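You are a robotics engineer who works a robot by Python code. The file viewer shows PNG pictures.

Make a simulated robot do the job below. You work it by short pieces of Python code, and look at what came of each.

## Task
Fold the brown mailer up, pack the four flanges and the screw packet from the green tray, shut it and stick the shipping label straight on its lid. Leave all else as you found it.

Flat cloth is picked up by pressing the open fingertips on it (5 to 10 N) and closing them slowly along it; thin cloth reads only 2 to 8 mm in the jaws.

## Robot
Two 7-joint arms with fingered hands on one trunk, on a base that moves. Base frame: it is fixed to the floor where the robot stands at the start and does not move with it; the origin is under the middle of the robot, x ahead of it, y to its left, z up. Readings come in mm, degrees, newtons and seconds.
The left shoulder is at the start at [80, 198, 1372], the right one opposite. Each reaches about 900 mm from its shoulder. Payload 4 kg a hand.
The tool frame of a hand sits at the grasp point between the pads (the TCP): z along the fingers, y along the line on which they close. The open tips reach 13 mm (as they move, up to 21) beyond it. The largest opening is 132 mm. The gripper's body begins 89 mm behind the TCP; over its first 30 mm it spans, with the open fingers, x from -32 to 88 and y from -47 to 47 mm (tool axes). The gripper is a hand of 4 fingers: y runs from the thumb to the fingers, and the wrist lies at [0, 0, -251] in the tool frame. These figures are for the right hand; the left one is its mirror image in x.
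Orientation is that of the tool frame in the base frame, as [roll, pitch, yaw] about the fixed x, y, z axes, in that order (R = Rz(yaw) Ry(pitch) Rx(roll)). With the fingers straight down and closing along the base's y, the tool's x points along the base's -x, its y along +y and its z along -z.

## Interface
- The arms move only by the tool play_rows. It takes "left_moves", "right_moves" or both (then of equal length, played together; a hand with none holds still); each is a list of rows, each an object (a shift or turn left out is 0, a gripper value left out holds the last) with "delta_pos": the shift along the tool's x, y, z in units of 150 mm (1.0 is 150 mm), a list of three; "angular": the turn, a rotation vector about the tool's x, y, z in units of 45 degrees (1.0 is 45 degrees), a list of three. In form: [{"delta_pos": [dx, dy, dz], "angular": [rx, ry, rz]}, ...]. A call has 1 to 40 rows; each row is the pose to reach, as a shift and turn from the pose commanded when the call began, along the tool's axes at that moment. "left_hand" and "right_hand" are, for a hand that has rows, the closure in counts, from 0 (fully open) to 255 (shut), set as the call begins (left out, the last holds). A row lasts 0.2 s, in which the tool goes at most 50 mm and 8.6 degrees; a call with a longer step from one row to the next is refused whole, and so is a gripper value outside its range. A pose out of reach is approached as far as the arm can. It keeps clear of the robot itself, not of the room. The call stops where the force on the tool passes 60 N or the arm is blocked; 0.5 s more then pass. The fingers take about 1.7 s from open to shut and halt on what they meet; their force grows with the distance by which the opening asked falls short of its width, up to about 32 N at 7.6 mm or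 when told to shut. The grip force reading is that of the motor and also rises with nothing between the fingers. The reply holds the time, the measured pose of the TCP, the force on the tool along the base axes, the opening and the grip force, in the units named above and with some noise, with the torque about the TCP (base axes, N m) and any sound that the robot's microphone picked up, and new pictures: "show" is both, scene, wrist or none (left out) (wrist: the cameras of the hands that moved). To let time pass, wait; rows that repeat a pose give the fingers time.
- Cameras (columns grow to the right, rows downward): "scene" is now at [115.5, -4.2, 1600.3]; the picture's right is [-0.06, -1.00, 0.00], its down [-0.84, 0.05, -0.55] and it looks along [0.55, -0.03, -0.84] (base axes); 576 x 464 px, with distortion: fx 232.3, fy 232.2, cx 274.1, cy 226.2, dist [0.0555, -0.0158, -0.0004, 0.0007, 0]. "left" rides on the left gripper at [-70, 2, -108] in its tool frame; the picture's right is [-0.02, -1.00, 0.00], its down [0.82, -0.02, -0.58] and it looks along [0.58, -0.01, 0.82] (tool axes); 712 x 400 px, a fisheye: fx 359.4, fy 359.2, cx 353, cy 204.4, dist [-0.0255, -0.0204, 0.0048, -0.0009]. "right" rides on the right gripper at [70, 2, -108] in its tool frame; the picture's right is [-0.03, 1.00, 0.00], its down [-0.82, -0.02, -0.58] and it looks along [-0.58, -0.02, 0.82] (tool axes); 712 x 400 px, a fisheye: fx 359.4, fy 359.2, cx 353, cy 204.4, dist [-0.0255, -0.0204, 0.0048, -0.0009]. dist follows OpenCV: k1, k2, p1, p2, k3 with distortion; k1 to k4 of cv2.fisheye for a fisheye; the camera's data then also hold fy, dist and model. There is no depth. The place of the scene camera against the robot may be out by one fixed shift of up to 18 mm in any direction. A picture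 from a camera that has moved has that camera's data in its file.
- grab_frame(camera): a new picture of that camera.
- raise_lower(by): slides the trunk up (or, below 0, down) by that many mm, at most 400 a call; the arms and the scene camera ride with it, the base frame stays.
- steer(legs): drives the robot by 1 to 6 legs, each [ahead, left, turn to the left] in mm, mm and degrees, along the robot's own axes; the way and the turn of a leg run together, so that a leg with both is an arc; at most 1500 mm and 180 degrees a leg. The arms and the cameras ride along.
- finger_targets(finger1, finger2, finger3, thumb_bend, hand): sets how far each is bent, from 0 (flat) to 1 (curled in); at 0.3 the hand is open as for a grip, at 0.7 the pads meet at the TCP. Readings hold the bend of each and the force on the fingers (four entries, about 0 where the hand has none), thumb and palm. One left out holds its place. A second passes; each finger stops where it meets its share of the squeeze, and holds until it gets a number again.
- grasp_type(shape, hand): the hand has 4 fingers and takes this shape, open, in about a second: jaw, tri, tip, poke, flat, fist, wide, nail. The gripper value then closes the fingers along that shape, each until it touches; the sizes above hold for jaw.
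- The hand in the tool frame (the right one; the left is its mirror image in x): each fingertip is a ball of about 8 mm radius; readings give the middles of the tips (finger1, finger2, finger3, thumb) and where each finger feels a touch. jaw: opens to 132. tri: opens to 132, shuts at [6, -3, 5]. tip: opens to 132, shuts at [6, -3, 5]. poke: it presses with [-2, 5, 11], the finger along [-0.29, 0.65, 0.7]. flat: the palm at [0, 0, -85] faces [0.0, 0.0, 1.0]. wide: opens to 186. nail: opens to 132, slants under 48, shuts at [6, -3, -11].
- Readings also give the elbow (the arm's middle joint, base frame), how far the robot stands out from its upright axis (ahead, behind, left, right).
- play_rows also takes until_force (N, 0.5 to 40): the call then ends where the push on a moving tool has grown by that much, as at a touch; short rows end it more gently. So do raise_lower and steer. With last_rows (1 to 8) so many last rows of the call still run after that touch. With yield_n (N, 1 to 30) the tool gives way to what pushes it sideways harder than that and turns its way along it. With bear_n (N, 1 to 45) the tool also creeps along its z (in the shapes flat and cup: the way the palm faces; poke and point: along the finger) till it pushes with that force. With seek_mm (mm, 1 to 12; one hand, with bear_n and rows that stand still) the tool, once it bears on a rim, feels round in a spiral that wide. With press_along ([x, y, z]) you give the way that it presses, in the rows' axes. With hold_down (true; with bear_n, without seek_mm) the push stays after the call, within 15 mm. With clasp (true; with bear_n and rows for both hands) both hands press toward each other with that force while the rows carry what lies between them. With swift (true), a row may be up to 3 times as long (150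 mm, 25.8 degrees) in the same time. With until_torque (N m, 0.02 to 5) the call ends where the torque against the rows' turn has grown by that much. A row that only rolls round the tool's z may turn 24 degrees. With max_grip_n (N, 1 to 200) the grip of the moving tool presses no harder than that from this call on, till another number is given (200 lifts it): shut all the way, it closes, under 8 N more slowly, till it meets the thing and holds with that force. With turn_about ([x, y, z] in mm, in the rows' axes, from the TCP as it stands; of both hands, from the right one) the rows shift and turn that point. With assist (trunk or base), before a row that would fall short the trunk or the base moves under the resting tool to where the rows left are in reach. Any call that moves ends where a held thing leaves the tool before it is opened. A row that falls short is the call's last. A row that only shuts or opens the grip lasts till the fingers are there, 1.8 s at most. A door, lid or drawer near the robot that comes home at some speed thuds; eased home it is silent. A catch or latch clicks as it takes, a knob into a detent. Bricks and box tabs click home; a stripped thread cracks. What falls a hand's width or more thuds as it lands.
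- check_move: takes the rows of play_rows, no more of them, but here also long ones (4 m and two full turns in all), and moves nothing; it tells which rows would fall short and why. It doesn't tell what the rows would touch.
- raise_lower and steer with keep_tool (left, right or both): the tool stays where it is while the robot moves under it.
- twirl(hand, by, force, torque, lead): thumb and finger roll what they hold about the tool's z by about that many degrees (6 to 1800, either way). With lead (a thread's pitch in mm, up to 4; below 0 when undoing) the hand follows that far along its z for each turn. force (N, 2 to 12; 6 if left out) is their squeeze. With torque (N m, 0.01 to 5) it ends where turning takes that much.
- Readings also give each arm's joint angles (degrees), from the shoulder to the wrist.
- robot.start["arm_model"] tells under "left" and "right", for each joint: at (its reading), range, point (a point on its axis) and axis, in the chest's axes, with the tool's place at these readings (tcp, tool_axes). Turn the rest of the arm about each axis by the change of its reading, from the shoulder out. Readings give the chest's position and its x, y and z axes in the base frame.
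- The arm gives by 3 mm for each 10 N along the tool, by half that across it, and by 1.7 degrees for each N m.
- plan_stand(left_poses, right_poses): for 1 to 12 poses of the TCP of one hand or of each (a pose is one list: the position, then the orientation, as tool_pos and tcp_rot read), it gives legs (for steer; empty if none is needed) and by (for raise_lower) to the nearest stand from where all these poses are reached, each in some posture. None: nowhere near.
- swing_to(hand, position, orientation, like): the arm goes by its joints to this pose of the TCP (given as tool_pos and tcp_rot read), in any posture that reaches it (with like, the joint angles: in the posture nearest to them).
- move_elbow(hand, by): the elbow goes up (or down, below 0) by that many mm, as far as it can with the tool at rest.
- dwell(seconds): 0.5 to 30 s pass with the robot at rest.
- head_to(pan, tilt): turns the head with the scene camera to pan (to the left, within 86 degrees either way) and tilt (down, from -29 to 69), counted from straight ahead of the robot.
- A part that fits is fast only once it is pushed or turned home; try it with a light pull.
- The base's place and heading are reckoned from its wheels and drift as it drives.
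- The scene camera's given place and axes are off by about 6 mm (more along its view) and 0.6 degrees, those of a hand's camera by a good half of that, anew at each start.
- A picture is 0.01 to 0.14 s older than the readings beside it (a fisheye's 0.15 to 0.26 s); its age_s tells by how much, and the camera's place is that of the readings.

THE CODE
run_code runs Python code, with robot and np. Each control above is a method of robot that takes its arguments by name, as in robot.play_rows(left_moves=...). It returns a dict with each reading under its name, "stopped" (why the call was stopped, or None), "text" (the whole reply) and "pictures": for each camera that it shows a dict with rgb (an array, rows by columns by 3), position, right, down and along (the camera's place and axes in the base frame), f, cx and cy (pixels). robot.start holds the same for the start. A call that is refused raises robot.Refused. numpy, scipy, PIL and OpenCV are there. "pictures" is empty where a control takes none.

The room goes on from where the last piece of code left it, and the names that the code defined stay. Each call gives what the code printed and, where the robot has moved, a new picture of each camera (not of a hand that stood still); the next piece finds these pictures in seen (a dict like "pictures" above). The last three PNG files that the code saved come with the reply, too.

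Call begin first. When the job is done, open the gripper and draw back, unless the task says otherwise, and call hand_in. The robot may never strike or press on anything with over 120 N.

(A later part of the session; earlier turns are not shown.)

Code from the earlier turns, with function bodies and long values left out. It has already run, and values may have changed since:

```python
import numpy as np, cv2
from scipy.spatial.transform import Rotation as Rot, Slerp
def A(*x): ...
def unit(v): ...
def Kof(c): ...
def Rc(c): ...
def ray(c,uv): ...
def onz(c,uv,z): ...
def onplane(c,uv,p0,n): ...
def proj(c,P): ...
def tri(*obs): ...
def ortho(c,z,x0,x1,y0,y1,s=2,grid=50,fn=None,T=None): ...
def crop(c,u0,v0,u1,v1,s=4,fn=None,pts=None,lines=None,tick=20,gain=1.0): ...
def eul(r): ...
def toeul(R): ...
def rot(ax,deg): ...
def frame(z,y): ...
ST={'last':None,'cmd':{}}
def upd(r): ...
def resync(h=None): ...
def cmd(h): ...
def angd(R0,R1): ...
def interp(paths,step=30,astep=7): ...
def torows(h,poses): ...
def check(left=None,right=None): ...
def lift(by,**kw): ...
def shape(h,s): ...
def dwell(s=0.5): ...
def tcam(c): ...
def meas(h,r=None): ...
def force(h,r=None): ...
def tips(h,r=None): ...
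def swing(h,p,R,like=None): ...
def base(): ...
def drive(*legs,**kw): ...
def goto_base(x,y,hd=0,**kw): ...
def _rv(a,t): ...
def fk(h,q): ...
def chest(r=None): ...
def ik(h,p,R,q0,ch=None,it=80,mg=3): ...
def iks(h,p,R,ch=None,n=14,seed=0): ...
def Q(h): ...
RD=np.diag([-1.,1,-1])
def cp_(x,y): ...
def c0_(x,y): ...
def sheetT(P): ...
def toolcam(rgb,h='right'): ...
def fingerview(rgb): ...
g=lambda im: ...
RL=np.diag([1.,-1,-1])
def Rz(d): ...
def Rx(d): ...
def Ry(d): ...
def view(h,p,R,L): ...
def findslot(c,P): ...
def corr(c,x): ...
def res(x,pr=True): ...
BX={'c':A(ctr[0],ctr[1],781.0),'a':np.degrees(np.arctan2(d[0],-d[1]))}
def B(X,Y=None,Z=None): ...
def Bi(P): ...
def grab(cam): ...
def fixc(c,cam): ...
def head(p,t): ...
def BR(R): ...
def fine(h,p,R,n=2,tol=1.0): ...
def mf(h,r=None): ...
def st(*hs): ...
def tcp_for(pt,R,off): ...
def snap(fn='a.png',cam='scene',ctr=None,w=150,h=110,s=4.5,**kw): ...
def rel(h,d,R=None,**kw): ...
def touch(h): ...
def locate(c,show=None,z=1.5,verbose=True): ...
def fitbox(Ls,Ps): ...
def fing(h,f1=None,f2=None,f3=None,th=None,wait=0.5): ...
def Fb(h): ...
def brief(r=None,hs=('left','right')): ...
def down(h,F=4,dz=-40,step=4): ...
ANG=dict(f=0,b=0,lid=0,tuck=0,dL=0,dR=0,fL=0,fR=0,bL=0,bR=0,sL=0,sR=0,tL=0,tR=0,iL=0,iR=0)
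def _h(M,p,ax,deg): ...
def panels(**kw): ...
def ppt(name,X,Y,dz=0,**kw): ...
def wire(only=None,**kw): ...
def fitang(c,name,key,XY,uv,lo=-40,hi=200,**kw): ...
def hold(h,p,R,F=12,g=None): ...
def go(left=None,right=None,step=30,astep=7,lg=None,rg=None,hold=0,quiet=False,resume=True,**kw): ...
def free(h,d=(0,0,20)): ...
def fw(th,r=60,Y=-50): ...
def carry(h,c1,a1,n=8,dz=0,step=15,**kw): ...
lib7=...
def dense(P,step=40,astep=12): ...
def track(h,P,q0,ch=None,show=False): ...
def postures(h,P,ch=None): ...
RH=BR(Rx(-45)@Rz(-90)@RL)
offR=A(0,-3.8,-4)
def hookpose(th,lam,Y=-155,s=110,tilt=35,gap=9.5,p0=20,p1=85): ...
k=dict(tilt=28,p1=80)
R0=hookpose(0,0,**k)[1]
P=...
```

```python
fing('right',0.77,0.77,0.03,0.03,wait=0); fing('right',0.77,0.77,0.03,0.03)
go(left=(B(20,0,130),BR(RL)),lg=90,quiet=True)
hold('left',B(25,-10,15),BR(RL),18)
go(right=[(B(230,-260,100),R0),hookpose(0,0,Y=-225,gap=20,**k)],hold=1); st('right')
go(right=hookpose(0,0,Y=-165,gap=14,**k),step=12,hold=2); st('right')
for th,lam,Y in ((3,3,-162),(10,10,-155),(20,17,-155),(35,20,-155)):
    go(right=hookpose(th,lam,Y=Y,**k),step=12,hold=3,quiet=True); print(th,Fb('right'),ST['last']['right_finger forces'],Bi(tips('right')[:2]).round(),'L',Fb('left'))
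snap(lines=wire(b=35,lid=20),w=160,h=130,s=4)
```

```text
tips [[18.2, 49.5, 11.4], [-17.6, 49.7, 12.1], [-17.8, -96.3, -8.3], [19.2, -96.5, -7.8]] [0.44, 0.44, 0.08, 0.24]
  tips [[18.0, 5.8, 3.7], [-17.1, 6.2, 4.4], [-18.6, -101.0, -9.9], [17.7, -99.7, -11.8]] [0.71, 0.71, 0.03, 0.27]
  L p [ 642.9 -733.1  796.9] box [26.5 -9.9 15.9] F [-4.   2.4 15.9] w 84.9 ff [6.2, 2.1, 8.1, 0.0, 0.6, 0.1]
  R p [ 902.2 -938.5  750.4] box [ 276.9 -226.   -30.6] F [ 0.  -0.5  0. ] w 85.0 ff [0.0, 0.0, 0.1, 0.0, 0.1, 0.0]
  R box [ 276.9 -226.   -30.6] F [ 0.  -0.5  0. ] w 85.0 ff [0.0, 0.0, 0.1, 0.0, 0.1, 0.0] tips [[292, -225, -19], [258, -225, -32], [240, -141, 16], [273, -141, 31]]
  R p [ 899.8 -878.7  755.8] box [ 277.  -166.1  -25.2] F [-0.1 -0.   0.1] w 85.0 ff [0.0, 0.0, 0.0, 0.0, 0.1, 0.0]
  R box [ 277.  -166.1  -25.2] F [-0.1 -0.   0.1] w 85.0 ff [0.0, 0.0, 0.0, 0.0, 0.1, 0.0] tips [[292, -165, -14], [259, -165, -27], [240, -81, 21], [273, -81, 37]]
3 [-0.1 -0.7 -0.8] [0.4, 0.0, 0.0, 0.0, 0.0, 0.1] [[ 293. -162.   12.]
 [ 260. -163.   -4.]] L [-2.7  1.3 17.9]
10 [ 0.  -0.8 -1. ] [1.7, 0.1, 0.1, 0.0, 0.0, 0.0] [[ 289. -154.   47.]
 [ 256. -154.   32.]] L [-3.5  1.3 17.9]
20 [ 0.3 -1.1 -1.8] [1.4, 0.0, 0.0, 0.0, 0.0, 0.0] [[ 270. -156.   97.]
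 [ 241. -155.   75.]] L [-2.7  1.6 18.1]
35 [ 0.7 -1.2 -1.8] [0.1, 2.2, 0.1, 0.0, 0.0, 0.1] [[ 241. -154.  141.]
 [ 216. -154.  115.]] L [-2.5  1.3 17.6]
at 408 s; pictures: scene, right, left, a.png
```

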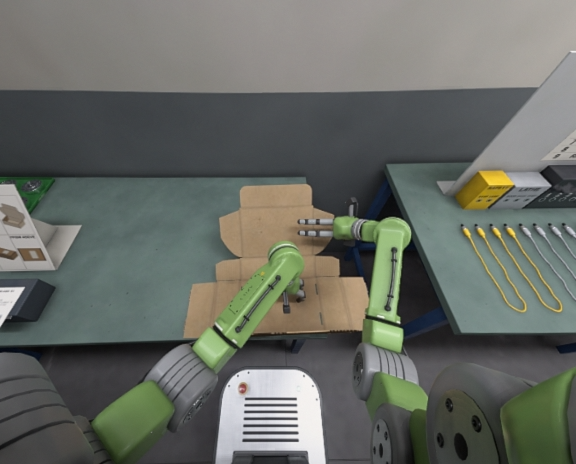

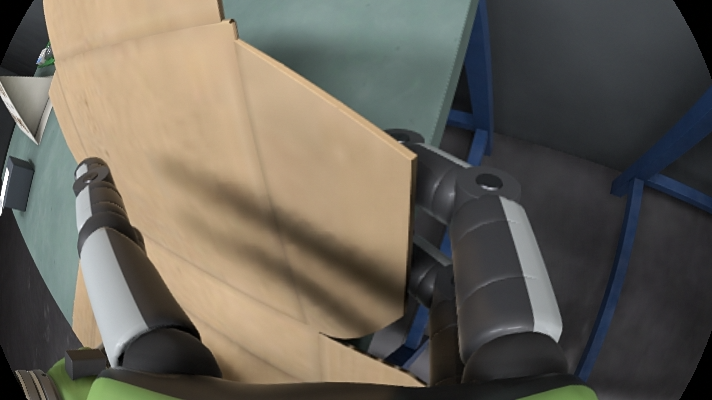

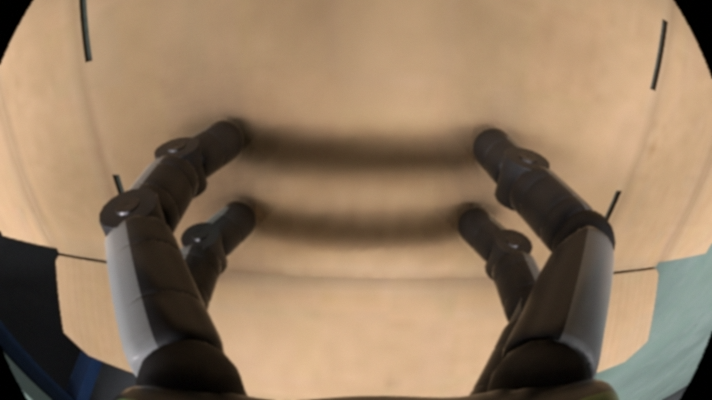

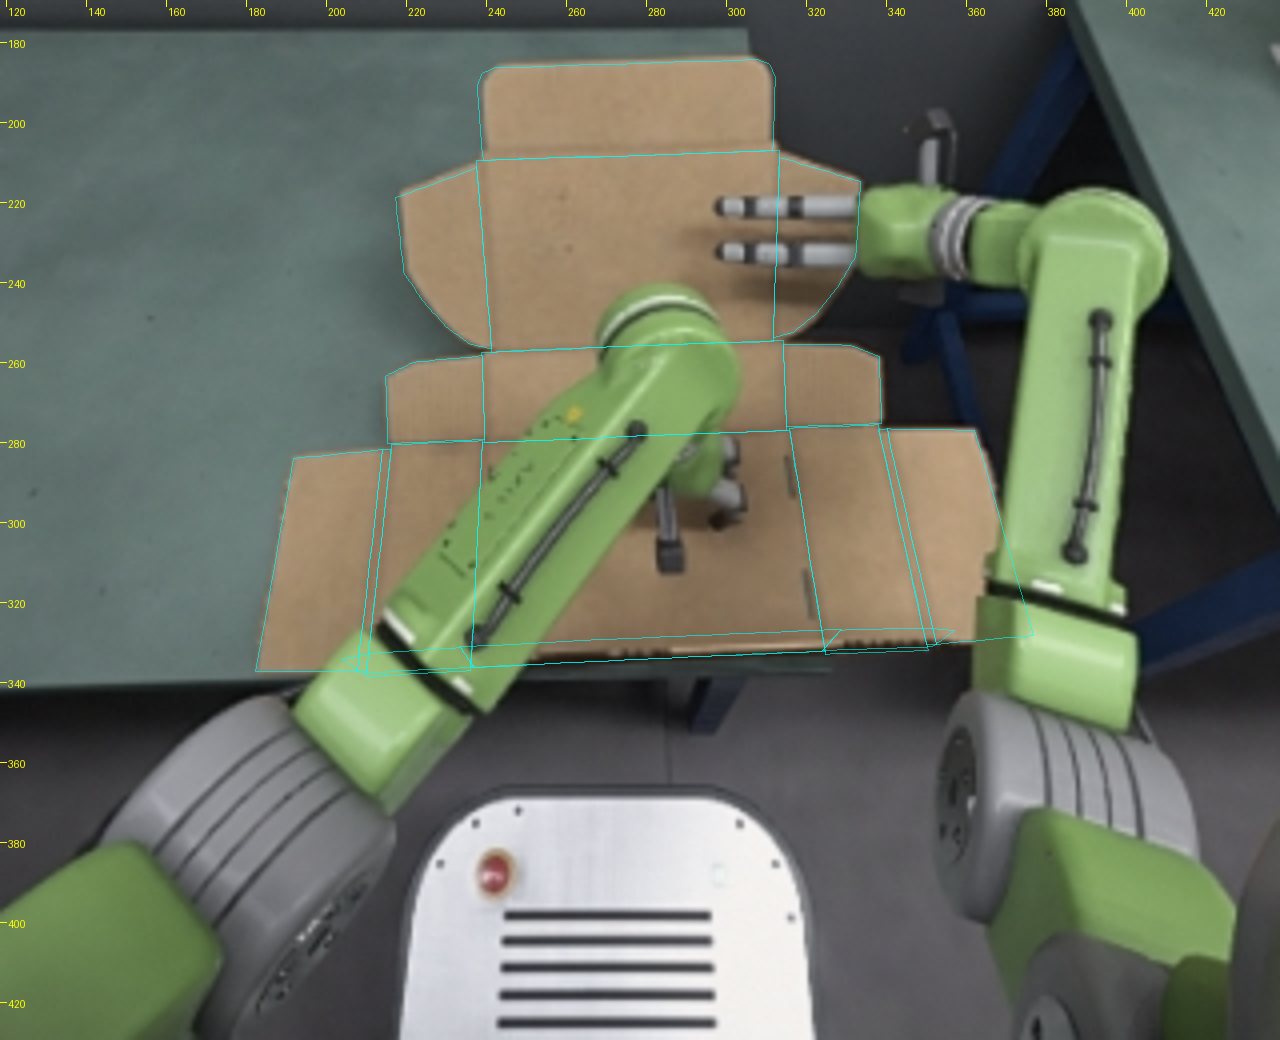

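```python
for th in (50,62,72):
    go(right=hookpose(th,20,**k),step=12,hold=3,quiet=True); print(th,Fb('right'),ST['last']['right_finger forces'],'L',Fb('left'))
snap('b.png',lines=wire(b=72,lid=20),w=160,h=130,s=3)
for th,lam in ((60,12),(50,6),(40,0),(30,-5),(22,-7)):
    go(right=hookpose(th,lam,**k),step=12,hold=3,quiet=True); print(th,Fb('right'),ST['last']['right_finger forces'],'L',Fb('left'))
    if sum(ST['last']['right_finger forces'][:2])<0.2: break
snap(lines=wire(b=th,lid=lam),w=160,h=130,s=3)
```

```text
50 [ 1.4 -0.7 -1.1] [0.1, 1.7, 0.1, 0.0, 0.0, 0.0] L [-2.1  1.2 18.3]
62 [ 1.4  0.3 -0.6] [0.1, 2.0, 0.0, 0.0, 0.1, 0.0] L [-1.2  1.2 17.3]
72 [ 1.3 -0.1 -0.6] [0.0, 1.9, 0.1, 0.0, 0.0, 0.0] L [-0.7  1.5 16.8]
60 [ 1.1 -1.1 -0.6] [0.1, 0.7, 0.1, 0.1, 0.0, 0.0] L [-1.4  1.7 17.7]
50 [ 1.  -0.4 -0.6] [0.0, 1.2, 0.0, 0.0, 0.1, 0.0] L [-2.4  0.7 19.1]
40 [ 0.4 -0.2 -0.3] [0.0, 0.6, 0.1, 0.0, 0.0, 0.1] L [-2.7  0.8 18.7]
30 [ 0.3 -0.3 -0.1] [0.0, 0.0, 0.1, 0.1, 0.1, 0.0] L [-2.   1.3 18.9]
at 420 s; pictures: scene, right, b.png, a.png
```

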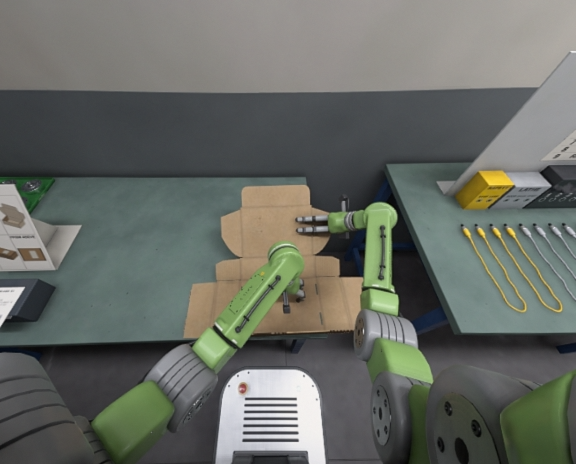

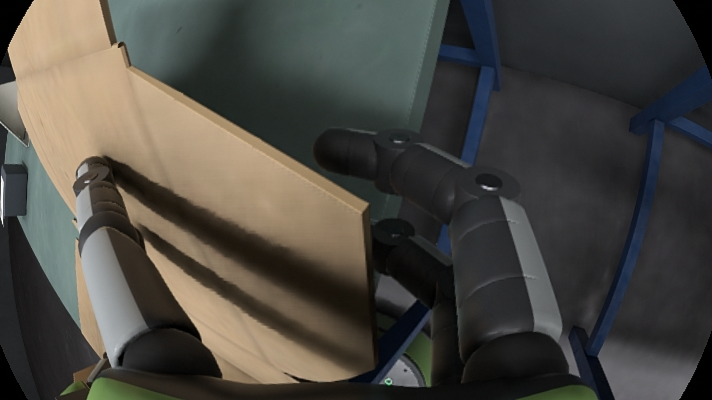

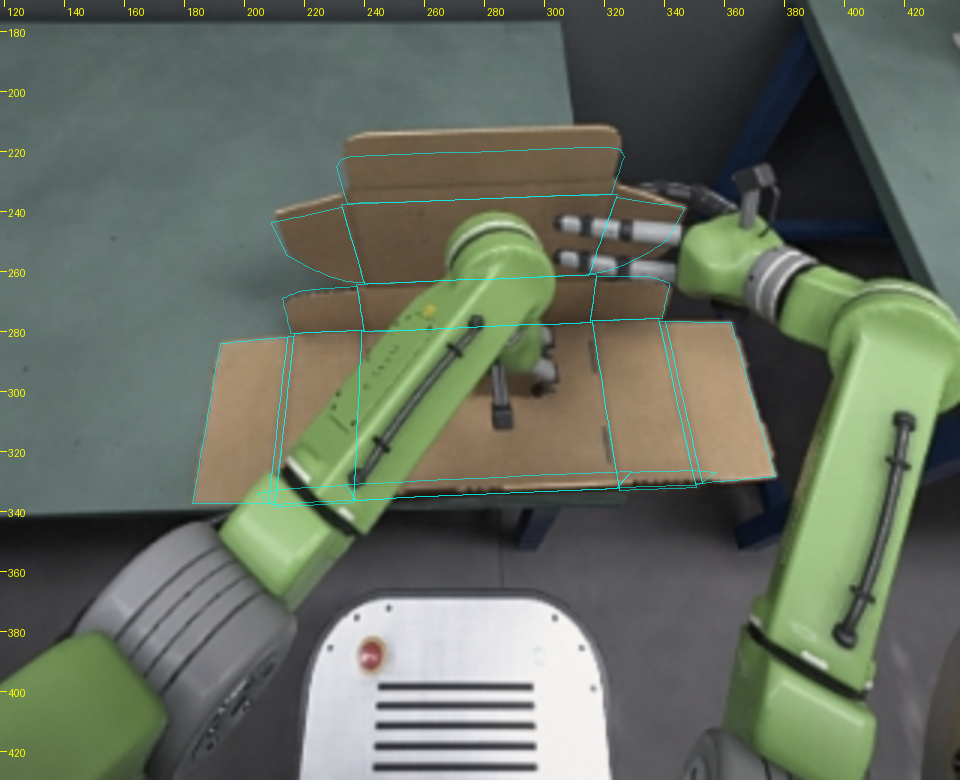

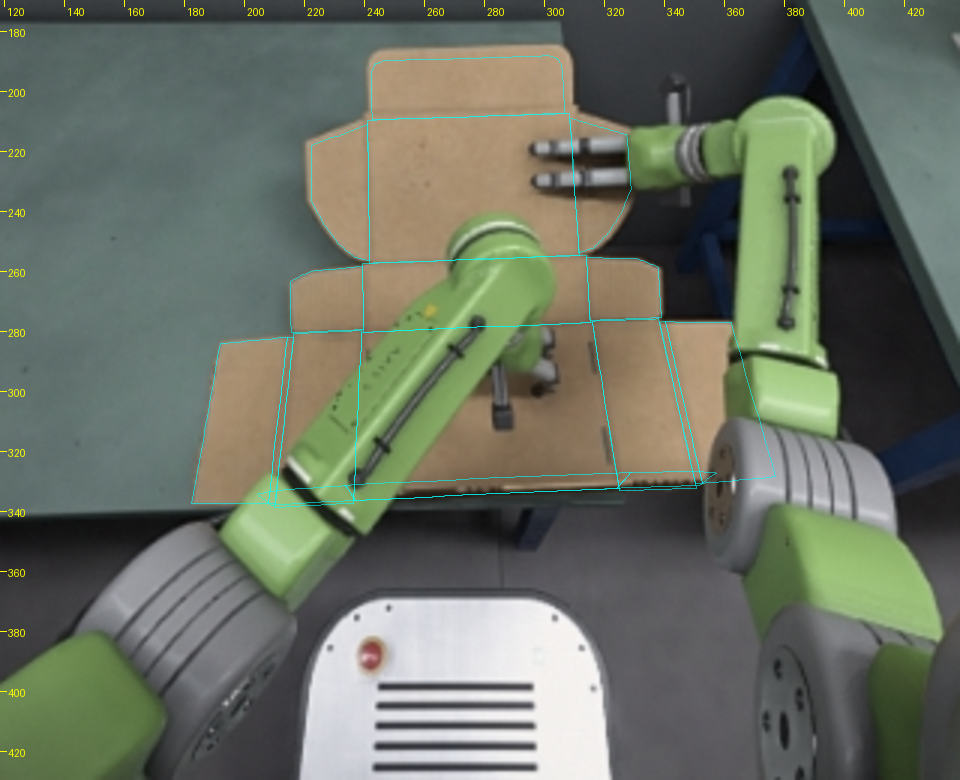

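```python
go(right=hookpose(33,-3,Y=-300,**k),step=15,quiet=True)
resync('left'); rel('left',(0,0,25),step=5,quiet=True); resync('left')
go(left=(B(0,40,140),BR(RL)),quiet=True)
RH=BR(Rx(-42)@Rz(-90)@RL)
go(left=(B(0,150,140),RH),lg=235,quiet=True)
go(right=(cmd('right')[0]+A(0,-40,50),None),quiet=True)
goto_base(170,-694,0)
sc=snap(lines=wire(b=37,lid=-3),w=160,h=130,s=4)
P=[hookpose(33,-3,Y=-280,**k),hookpose(33,-3,**k)]+[hookpose(t,18,**k) for t in (50,70,90,110,127)]
check(right=P); check(left=[(B(-40,120,60),RH),(B(-40,120,15),RH)])
```

```text
!! off left 8.6 0.5
  TEXT: stops so far: 1 | stopped in row 12 (left hand): the arm was blocked (arm near the robot's body)
  L p [ 612.8 -606.5  920.8] box [  1.7 117.9 139.8] F [-0.9 -1.  -0.3] w 10.2 ff [0.1, 0.0, 0.1, 0.0, 0.1, 0.0]
base [ 174.6 -693.4   -0.2] None
right hand would fall short: row 7 (row 7: the arm would meet the robot's body; short by 44.0 mm and 6.0 degrees; the last pose is in reach with the trunk moved by 100.0 mm; with assist the robot looks for a place from which the rows are in reach)
right fingertips at the last pose, as now bent (base frame): [[702.0, -795.0, 945.0], [697.0, -796.0, 910.0], [632.0, -723.0, 918.0], [637.0, -722.0, 954.0]]
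every row is in reach
left fingertips at the last pose, as now bent (base frame): [[632.0, -520.0, 780.0], [636.0, -546.0, 804.0], [662.0, -542.0, 804.0], [657.0, -515.0, 780.0]]
at 431 s; pictures: scene, right, left, a.png
```

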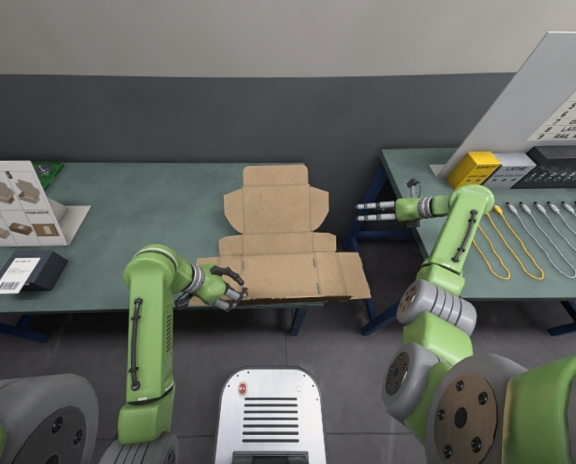

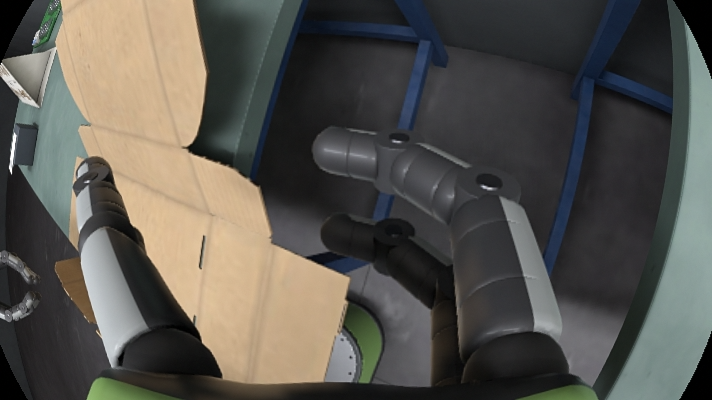

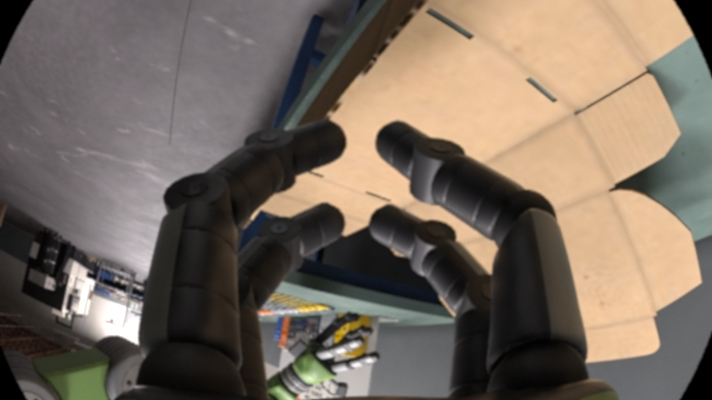

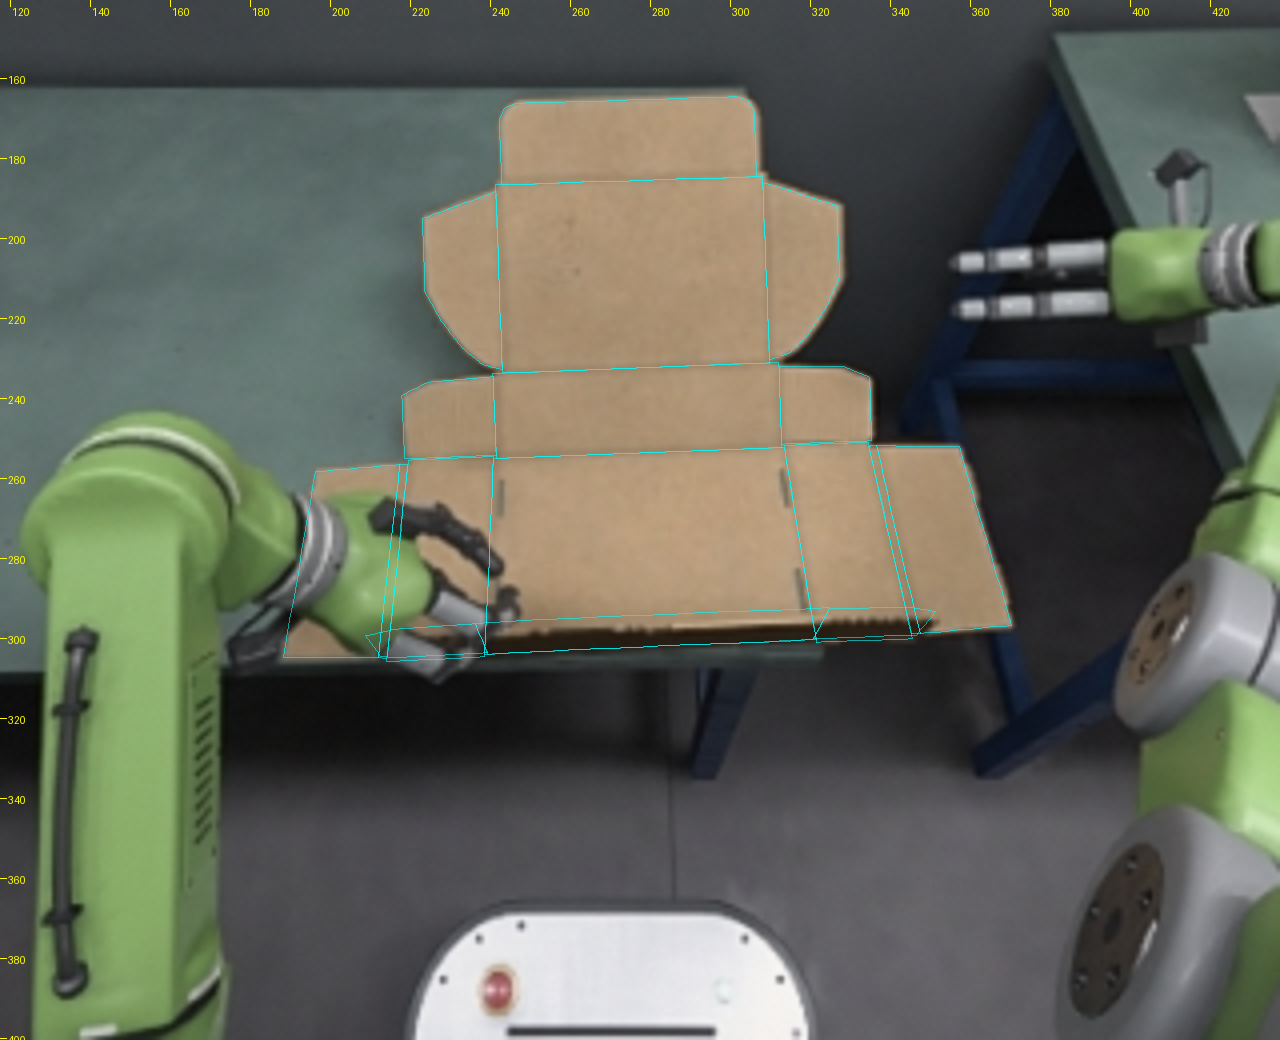

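```python
_go=go
def go(left=None,right=None,pre=True,**kw):
    if pre:
        paths={h:(v if isinstance(v,list) else [v]) for h,v in (('left',left),('right',right)) if v is not None}
        if paths:
            d=interp(paths,60,15); n=len(next(iter(d.values())))
            if n>1:
                idx=np.unique(np.linspace(0,n-1,min(n,40)).round().astype(int))
                r=robot.check_move(**{h+'_moves':torows(h,[d[h][i] for i in idx]) for h in d})
                if 'fall short' in r['text']:
                    print('PRECHECK (%d rows):'%len(idx),[l for l in r['text'].split('\n') if 'fingertips' not in l]); raise RuntimeError('precheck')
    return _go(left=left,right=right,**kw)
lift(70)
resync()
check(right=P); check(left=[(B(-40,120,100),RH),(B(-40,120,15),RH)])
```

```text
chest [263.6, -664.4, 1379.6] None
right hand would fall short: row 1, 7 (row 1: the arm is stretched; short by 6.0 mm and 0.0 degrees; the last pose is in reach with the trunk moved by -300.0 mm; with assist the robot looks for a place from which the rows are in reach)
right fingertips at the last pose, as now bent (base frame): [[700.0, -796.0, 948.0], [694.0, -797.0, 913.0], [630.0, -725.0, 921.0], [634.0, -724.0, 957.0]]
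every row is in reach
left fingertips at the last pose, as now bent (base frame): [[629.0, -518.0, 780.0], [633.0, -545.0, 804.0], [659.0, -540.0, 804.0], [654.0, -514.0, 780.0]]
at 433 s; pictures: scene, right, left
```

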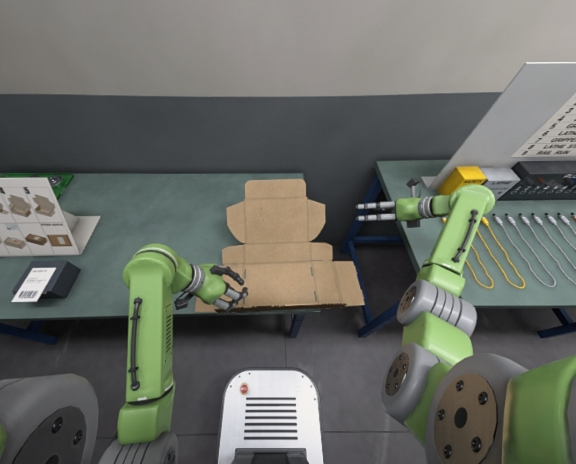

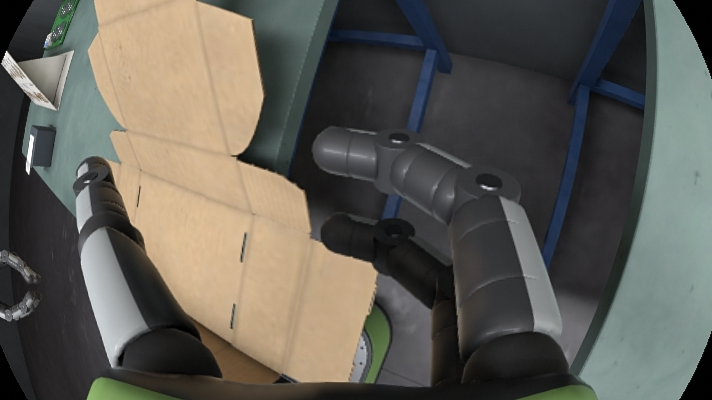

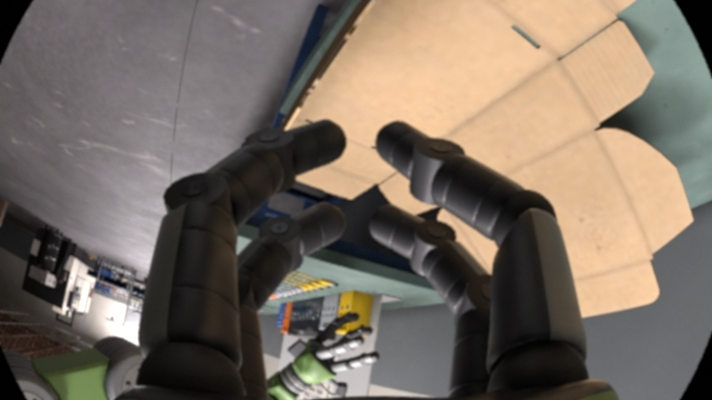

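```python
def hp(th,lam,Y=-155,s=105,gap=9.5):
    ab=th+lam; phi=np.interp(ab,[30,145],[42,PH1]); tilt=np.interp(ab,[30,70,145],[24,28,TI1])
    R=BR(Ry(-phi)@Rx(tilt)@Rz(180)@RD)
    return tcp_for(B(ppt('lid',166+s,Y,dz=-(gap+18*abs(np.sin(np.radians(ab-phi)))),b=th,lid=lam)),R,offR),R
for PH1,TI1 in ((75,40),(70,48),(80,52)):
    P=[hp(33,-3,Y=-250),hp(33,-3)]+[hp(t,18) for t in (50,70,90,110,120,127)]
    r=robot.check_move(right_moves=torows('right',P)); print(PH1,TI1,r['text'].split('\n')[0])
```

```text
75 40 every row is in reach
70 48 every row is in reach
80 52 every row is in reach
at 433 s; pictures: scene
```

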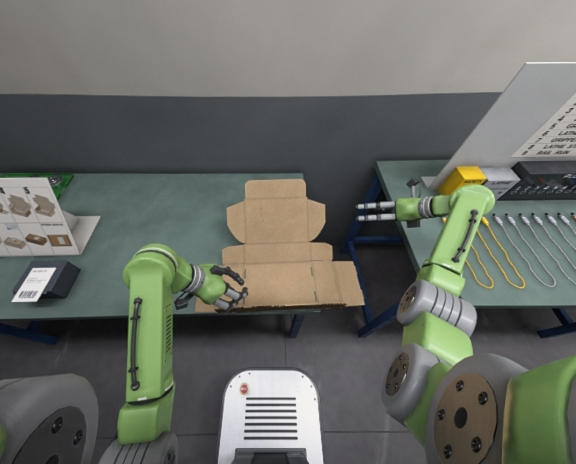

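```python
PH1,TI1=95,55
P=[hp(33,-3,Y=-250),hp(33,-3)]+[hp(t,17) for t in (50,70,90,110,120,127)]
r=robot.check_move(right_moves=torows('right',P)); print(r['text'].split('\n')[0])
def hold(h,p,R,F=12,g=None):
    go(**{h:(p+A(0,0,18),R)},**({h[0]+'g':g} if g is not None else {}),hold=2,quiet=True)
    go(**{h:(p-A(0,0,12),R)},until_force=4,step=4,quiet=True,pre=False)
    go(**{h:(None,None)},hold=5,bear_n=F,hold_down=True,press_along=list(map(float,cmd(h)[1].T@A(0,0,-1))))
go(left=(B(-35,110,100),RH),quiet=True)
hold('left',B(-35,105,22),RH,16); st('left')
go(right=[hp(33,-3,Y=-250,gap=14),hp(33,-3,gap=14)],step=20,quiet=True)
for th,lam in ((45,5),(60,12),(75,17),(90,17),(100,17)):
    go(right=hp(th,lam),step=12,hold=3,quiet=True); print(th,Fb('right'),ST['last']['right_finger forces'],'L',Fb('left'))
snap(lines=wire(b=100,lid=17),w=160,h=130,s=4)
```

```text
every row is in reach
  TEXT: stops so far: 1
  L p [ 576.3 -619.6  806.5] box [-35.4 106.3  25.5] F [-1.3 -0.  12. ] w 8.9 ff [3.3, 0.0, 0.0, 0.0, 10.7, 0.0]
  L box [-35.4 106.3  25.5] F [-1.3  0.  12. ] w 8.9 ff [3.3, 0.0, 0.0, 0.0, 10.7, 0.0] tips [[-43, 117, 11], [-47, 89, 34], [-23, 90, 35], [-27, 118, 11]]
45 [ 0.4 -0.2 -0.2] [0.2, 0.7, 0.0, 0.0, 0.0, 0.1] L [-3.6 -0.2 16.8]
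60 [ 0.9 -0.3 -0.8] [0.0, 1.3, 0.1, 0.0, 0.0, 0.0] L [-4.8 -0.8 15.7]
75 [ 1.1 -0.6 -0.3] [0.0, 1.2, 0.0, 0.0, 0.0, 0.1] L [-4.  -1.  15.4]
90 [ 0.9 -0.4  0.4] [0.1, 1.3, 0.0, 0.0, 0.0, 0.0] L [-3.3 -0.1 16.5]
100 [ 0.8 -0.3  0.2] [0.1, 1.2, 0.1, 0.1, 0.1, 0.1] L [-3.8 -0.3 16.4]
at 452 s; pictures: scene, right, left, a.png
```

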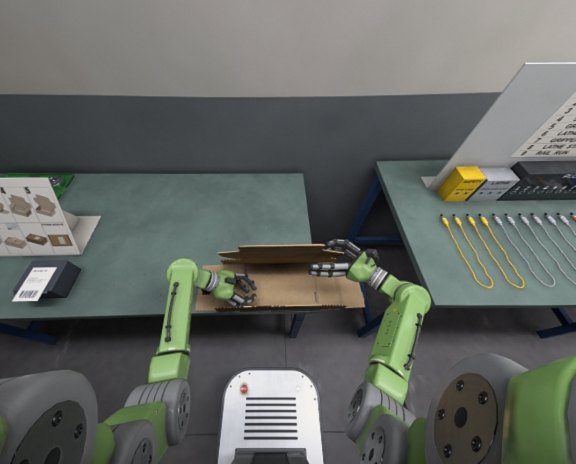

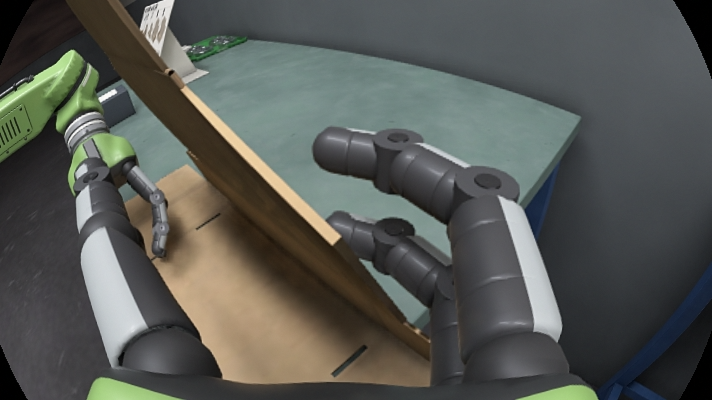

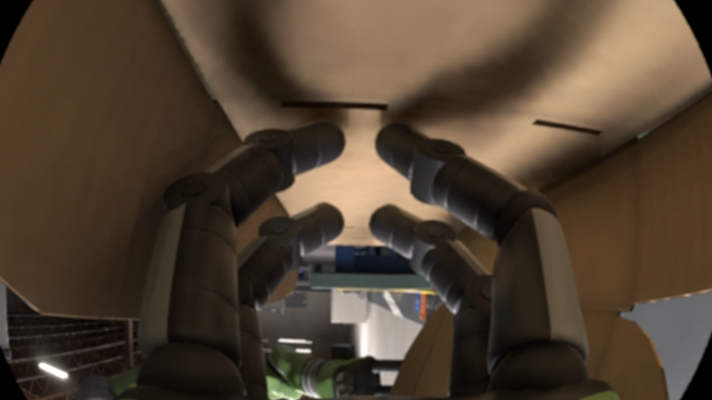

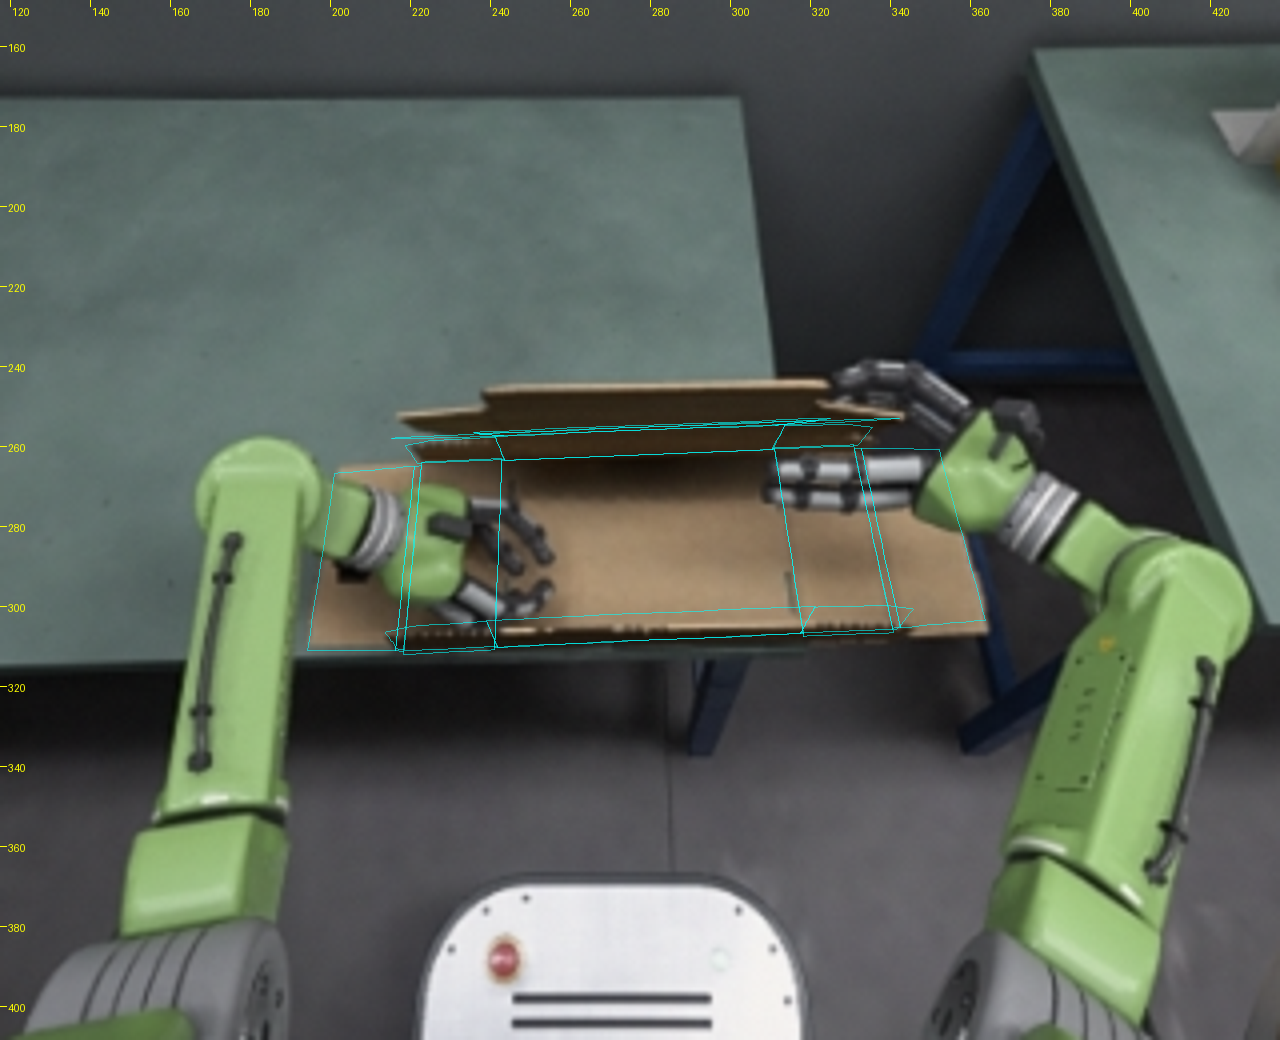

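```python
BX['a']=1.0; BX['c']=A(612.5,-724,781)
for th,lam in ((110,17),(120,17)):
    go(right=hp(th,lam),step=12,hold=3,quiet=True); print(th,Fb('right'),ST['last']['right_finger forces'],'L',Fb('left'))
snap('b.png',lines=wire(b=120,lid=17),w=160,h=130,s=3)
for th,lam in ((108,12),(98,7),(90,2),(84,0),(78,0),(72,0)):
    go(right=hp(th,lam),step=12,hold=3,quiet=True); print(th,Fb('right'),ST['last']['right_finger forces'],'L',Fb('left'))
    if sum(ST['last']['right_finger forces'][:2])<0.2: break
go(right=hp(th-2,0,Y=-260),step=15,quiet=True,hold=3)
snap(lines=wire(b=85),w=160,h=130,s=3)
c=grab('right'); crop(c,0,0,712,400,s=1.8,fn='c.png',lines=wire(b=85))
```

```text
110 [ 0.9 -0.2  0.1] [0.1, 0.8, 0.0, 0.0, 0.0, 0.0] L [-3.7 -0.2 15.6]
120 [1.6 0.1 1.5] [0.1, 2.3, 0.0, 0.0, 0.0, 0.0] L [-3.1 -0.7 15.9]
108 [ 0.9  0.  -0.1] [0.0, 0.4, 0.0, 0.0, 0.0, 0.1] L [-2.  -1.4 16.4]
98 [0.7 0.4 0.3] [0.1, 0.2, 0.1, 0.0, 0.0, 0.0] L [-1.8 -0.9 16.4]
90 [ 0.4 -0.1 -0.1] [0.0, 0.2, 0.0, 0.0, 0.0, 0.0] L [-2.2 -1.1 16.4]
84 [ 0.1 -0.4 -0.2] [0.1, 0.0, 0.1, 0.1, 0.0, 0.0] L [-2.  -1.2 16.6]
at 464 s; pictures: scene, right, b.png, a.png, c.png
```

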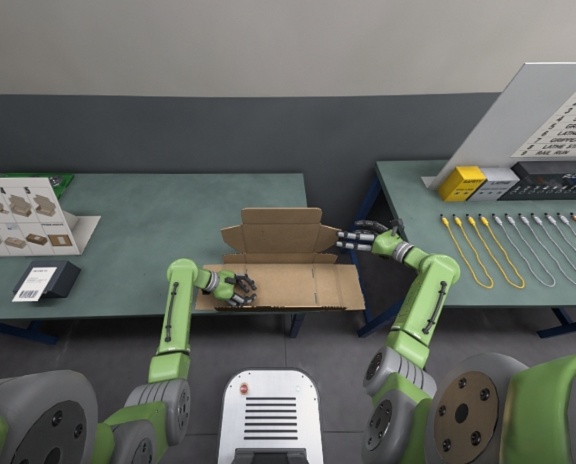

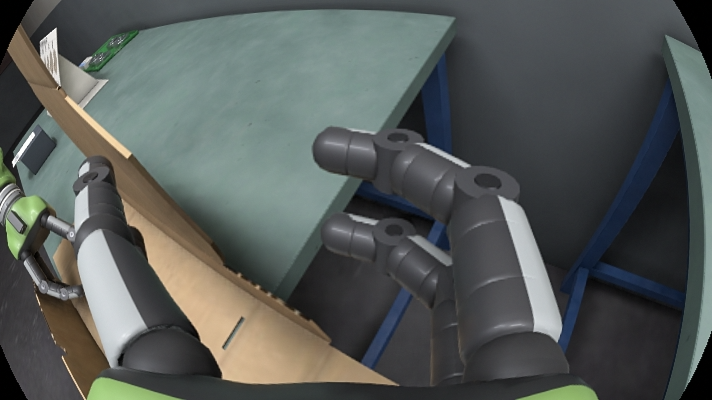

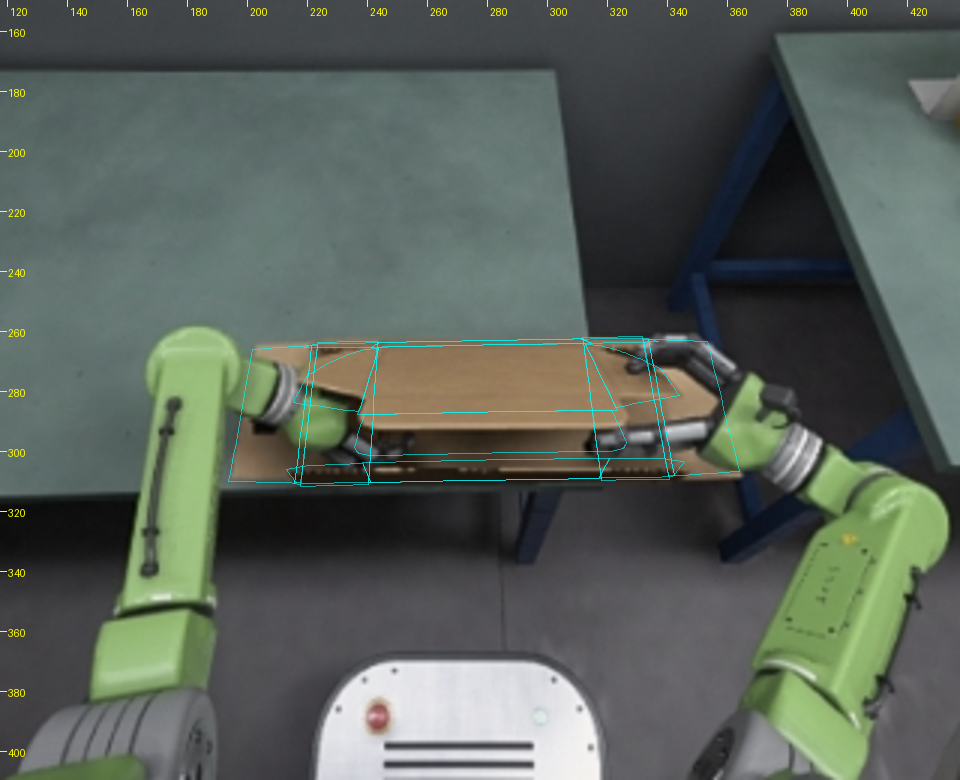

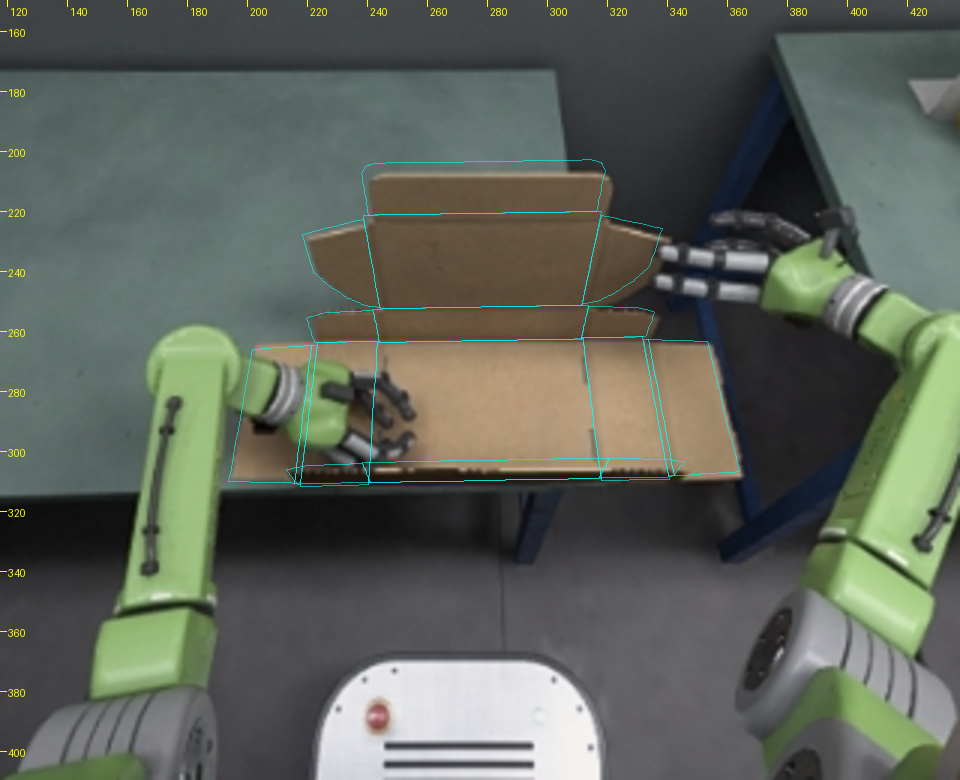

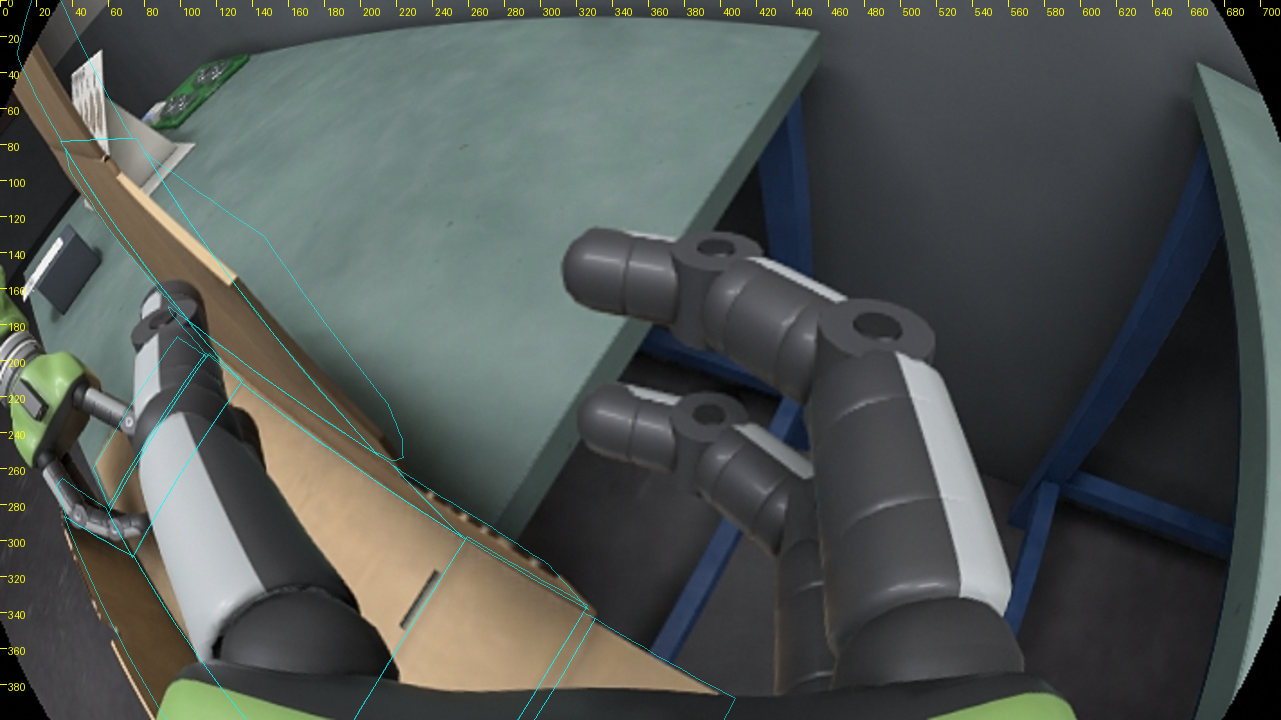

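```python
ANG.update(b=86.5,lid=1)
resync('left'); rel('left',(10,10,25),step=5,quiet=True); resync('left')
go(left=(B(-10,130,130),RH),quiet=True)
go(right=(B(-60,-300,170),BR(Rx(20)@Rz(180)@RD)),quiet=True)
goto_base(110,-694,0)
go(left=(B(-70,60,170),BR(RL)),lg=0,hold=3,quiet=True)
shape('right','jaw')
print(Q('left'),Q('right'))
cl=grab('left'); locate(cl)
crop(cl,0,0,712,400,s=1.8,fn='b.png',lines=wire())
c=grab('right'); crop(c,0,0,712,400,s=1.8,fn='c.png',lines=wire())
```

```text
base [ 108.7 -693.1    0. ] None
[ -25.6  -17.5   64.    64.4   57.1 -144.2   -6.3] [  35.9  -28.    75.6   58.2   87.6 -159.   129.3]
slots 3 box [ 612.9 -727.5  781. ] 0.04
at 475 s; pictures: scene, right, left, b.png, c.png
```

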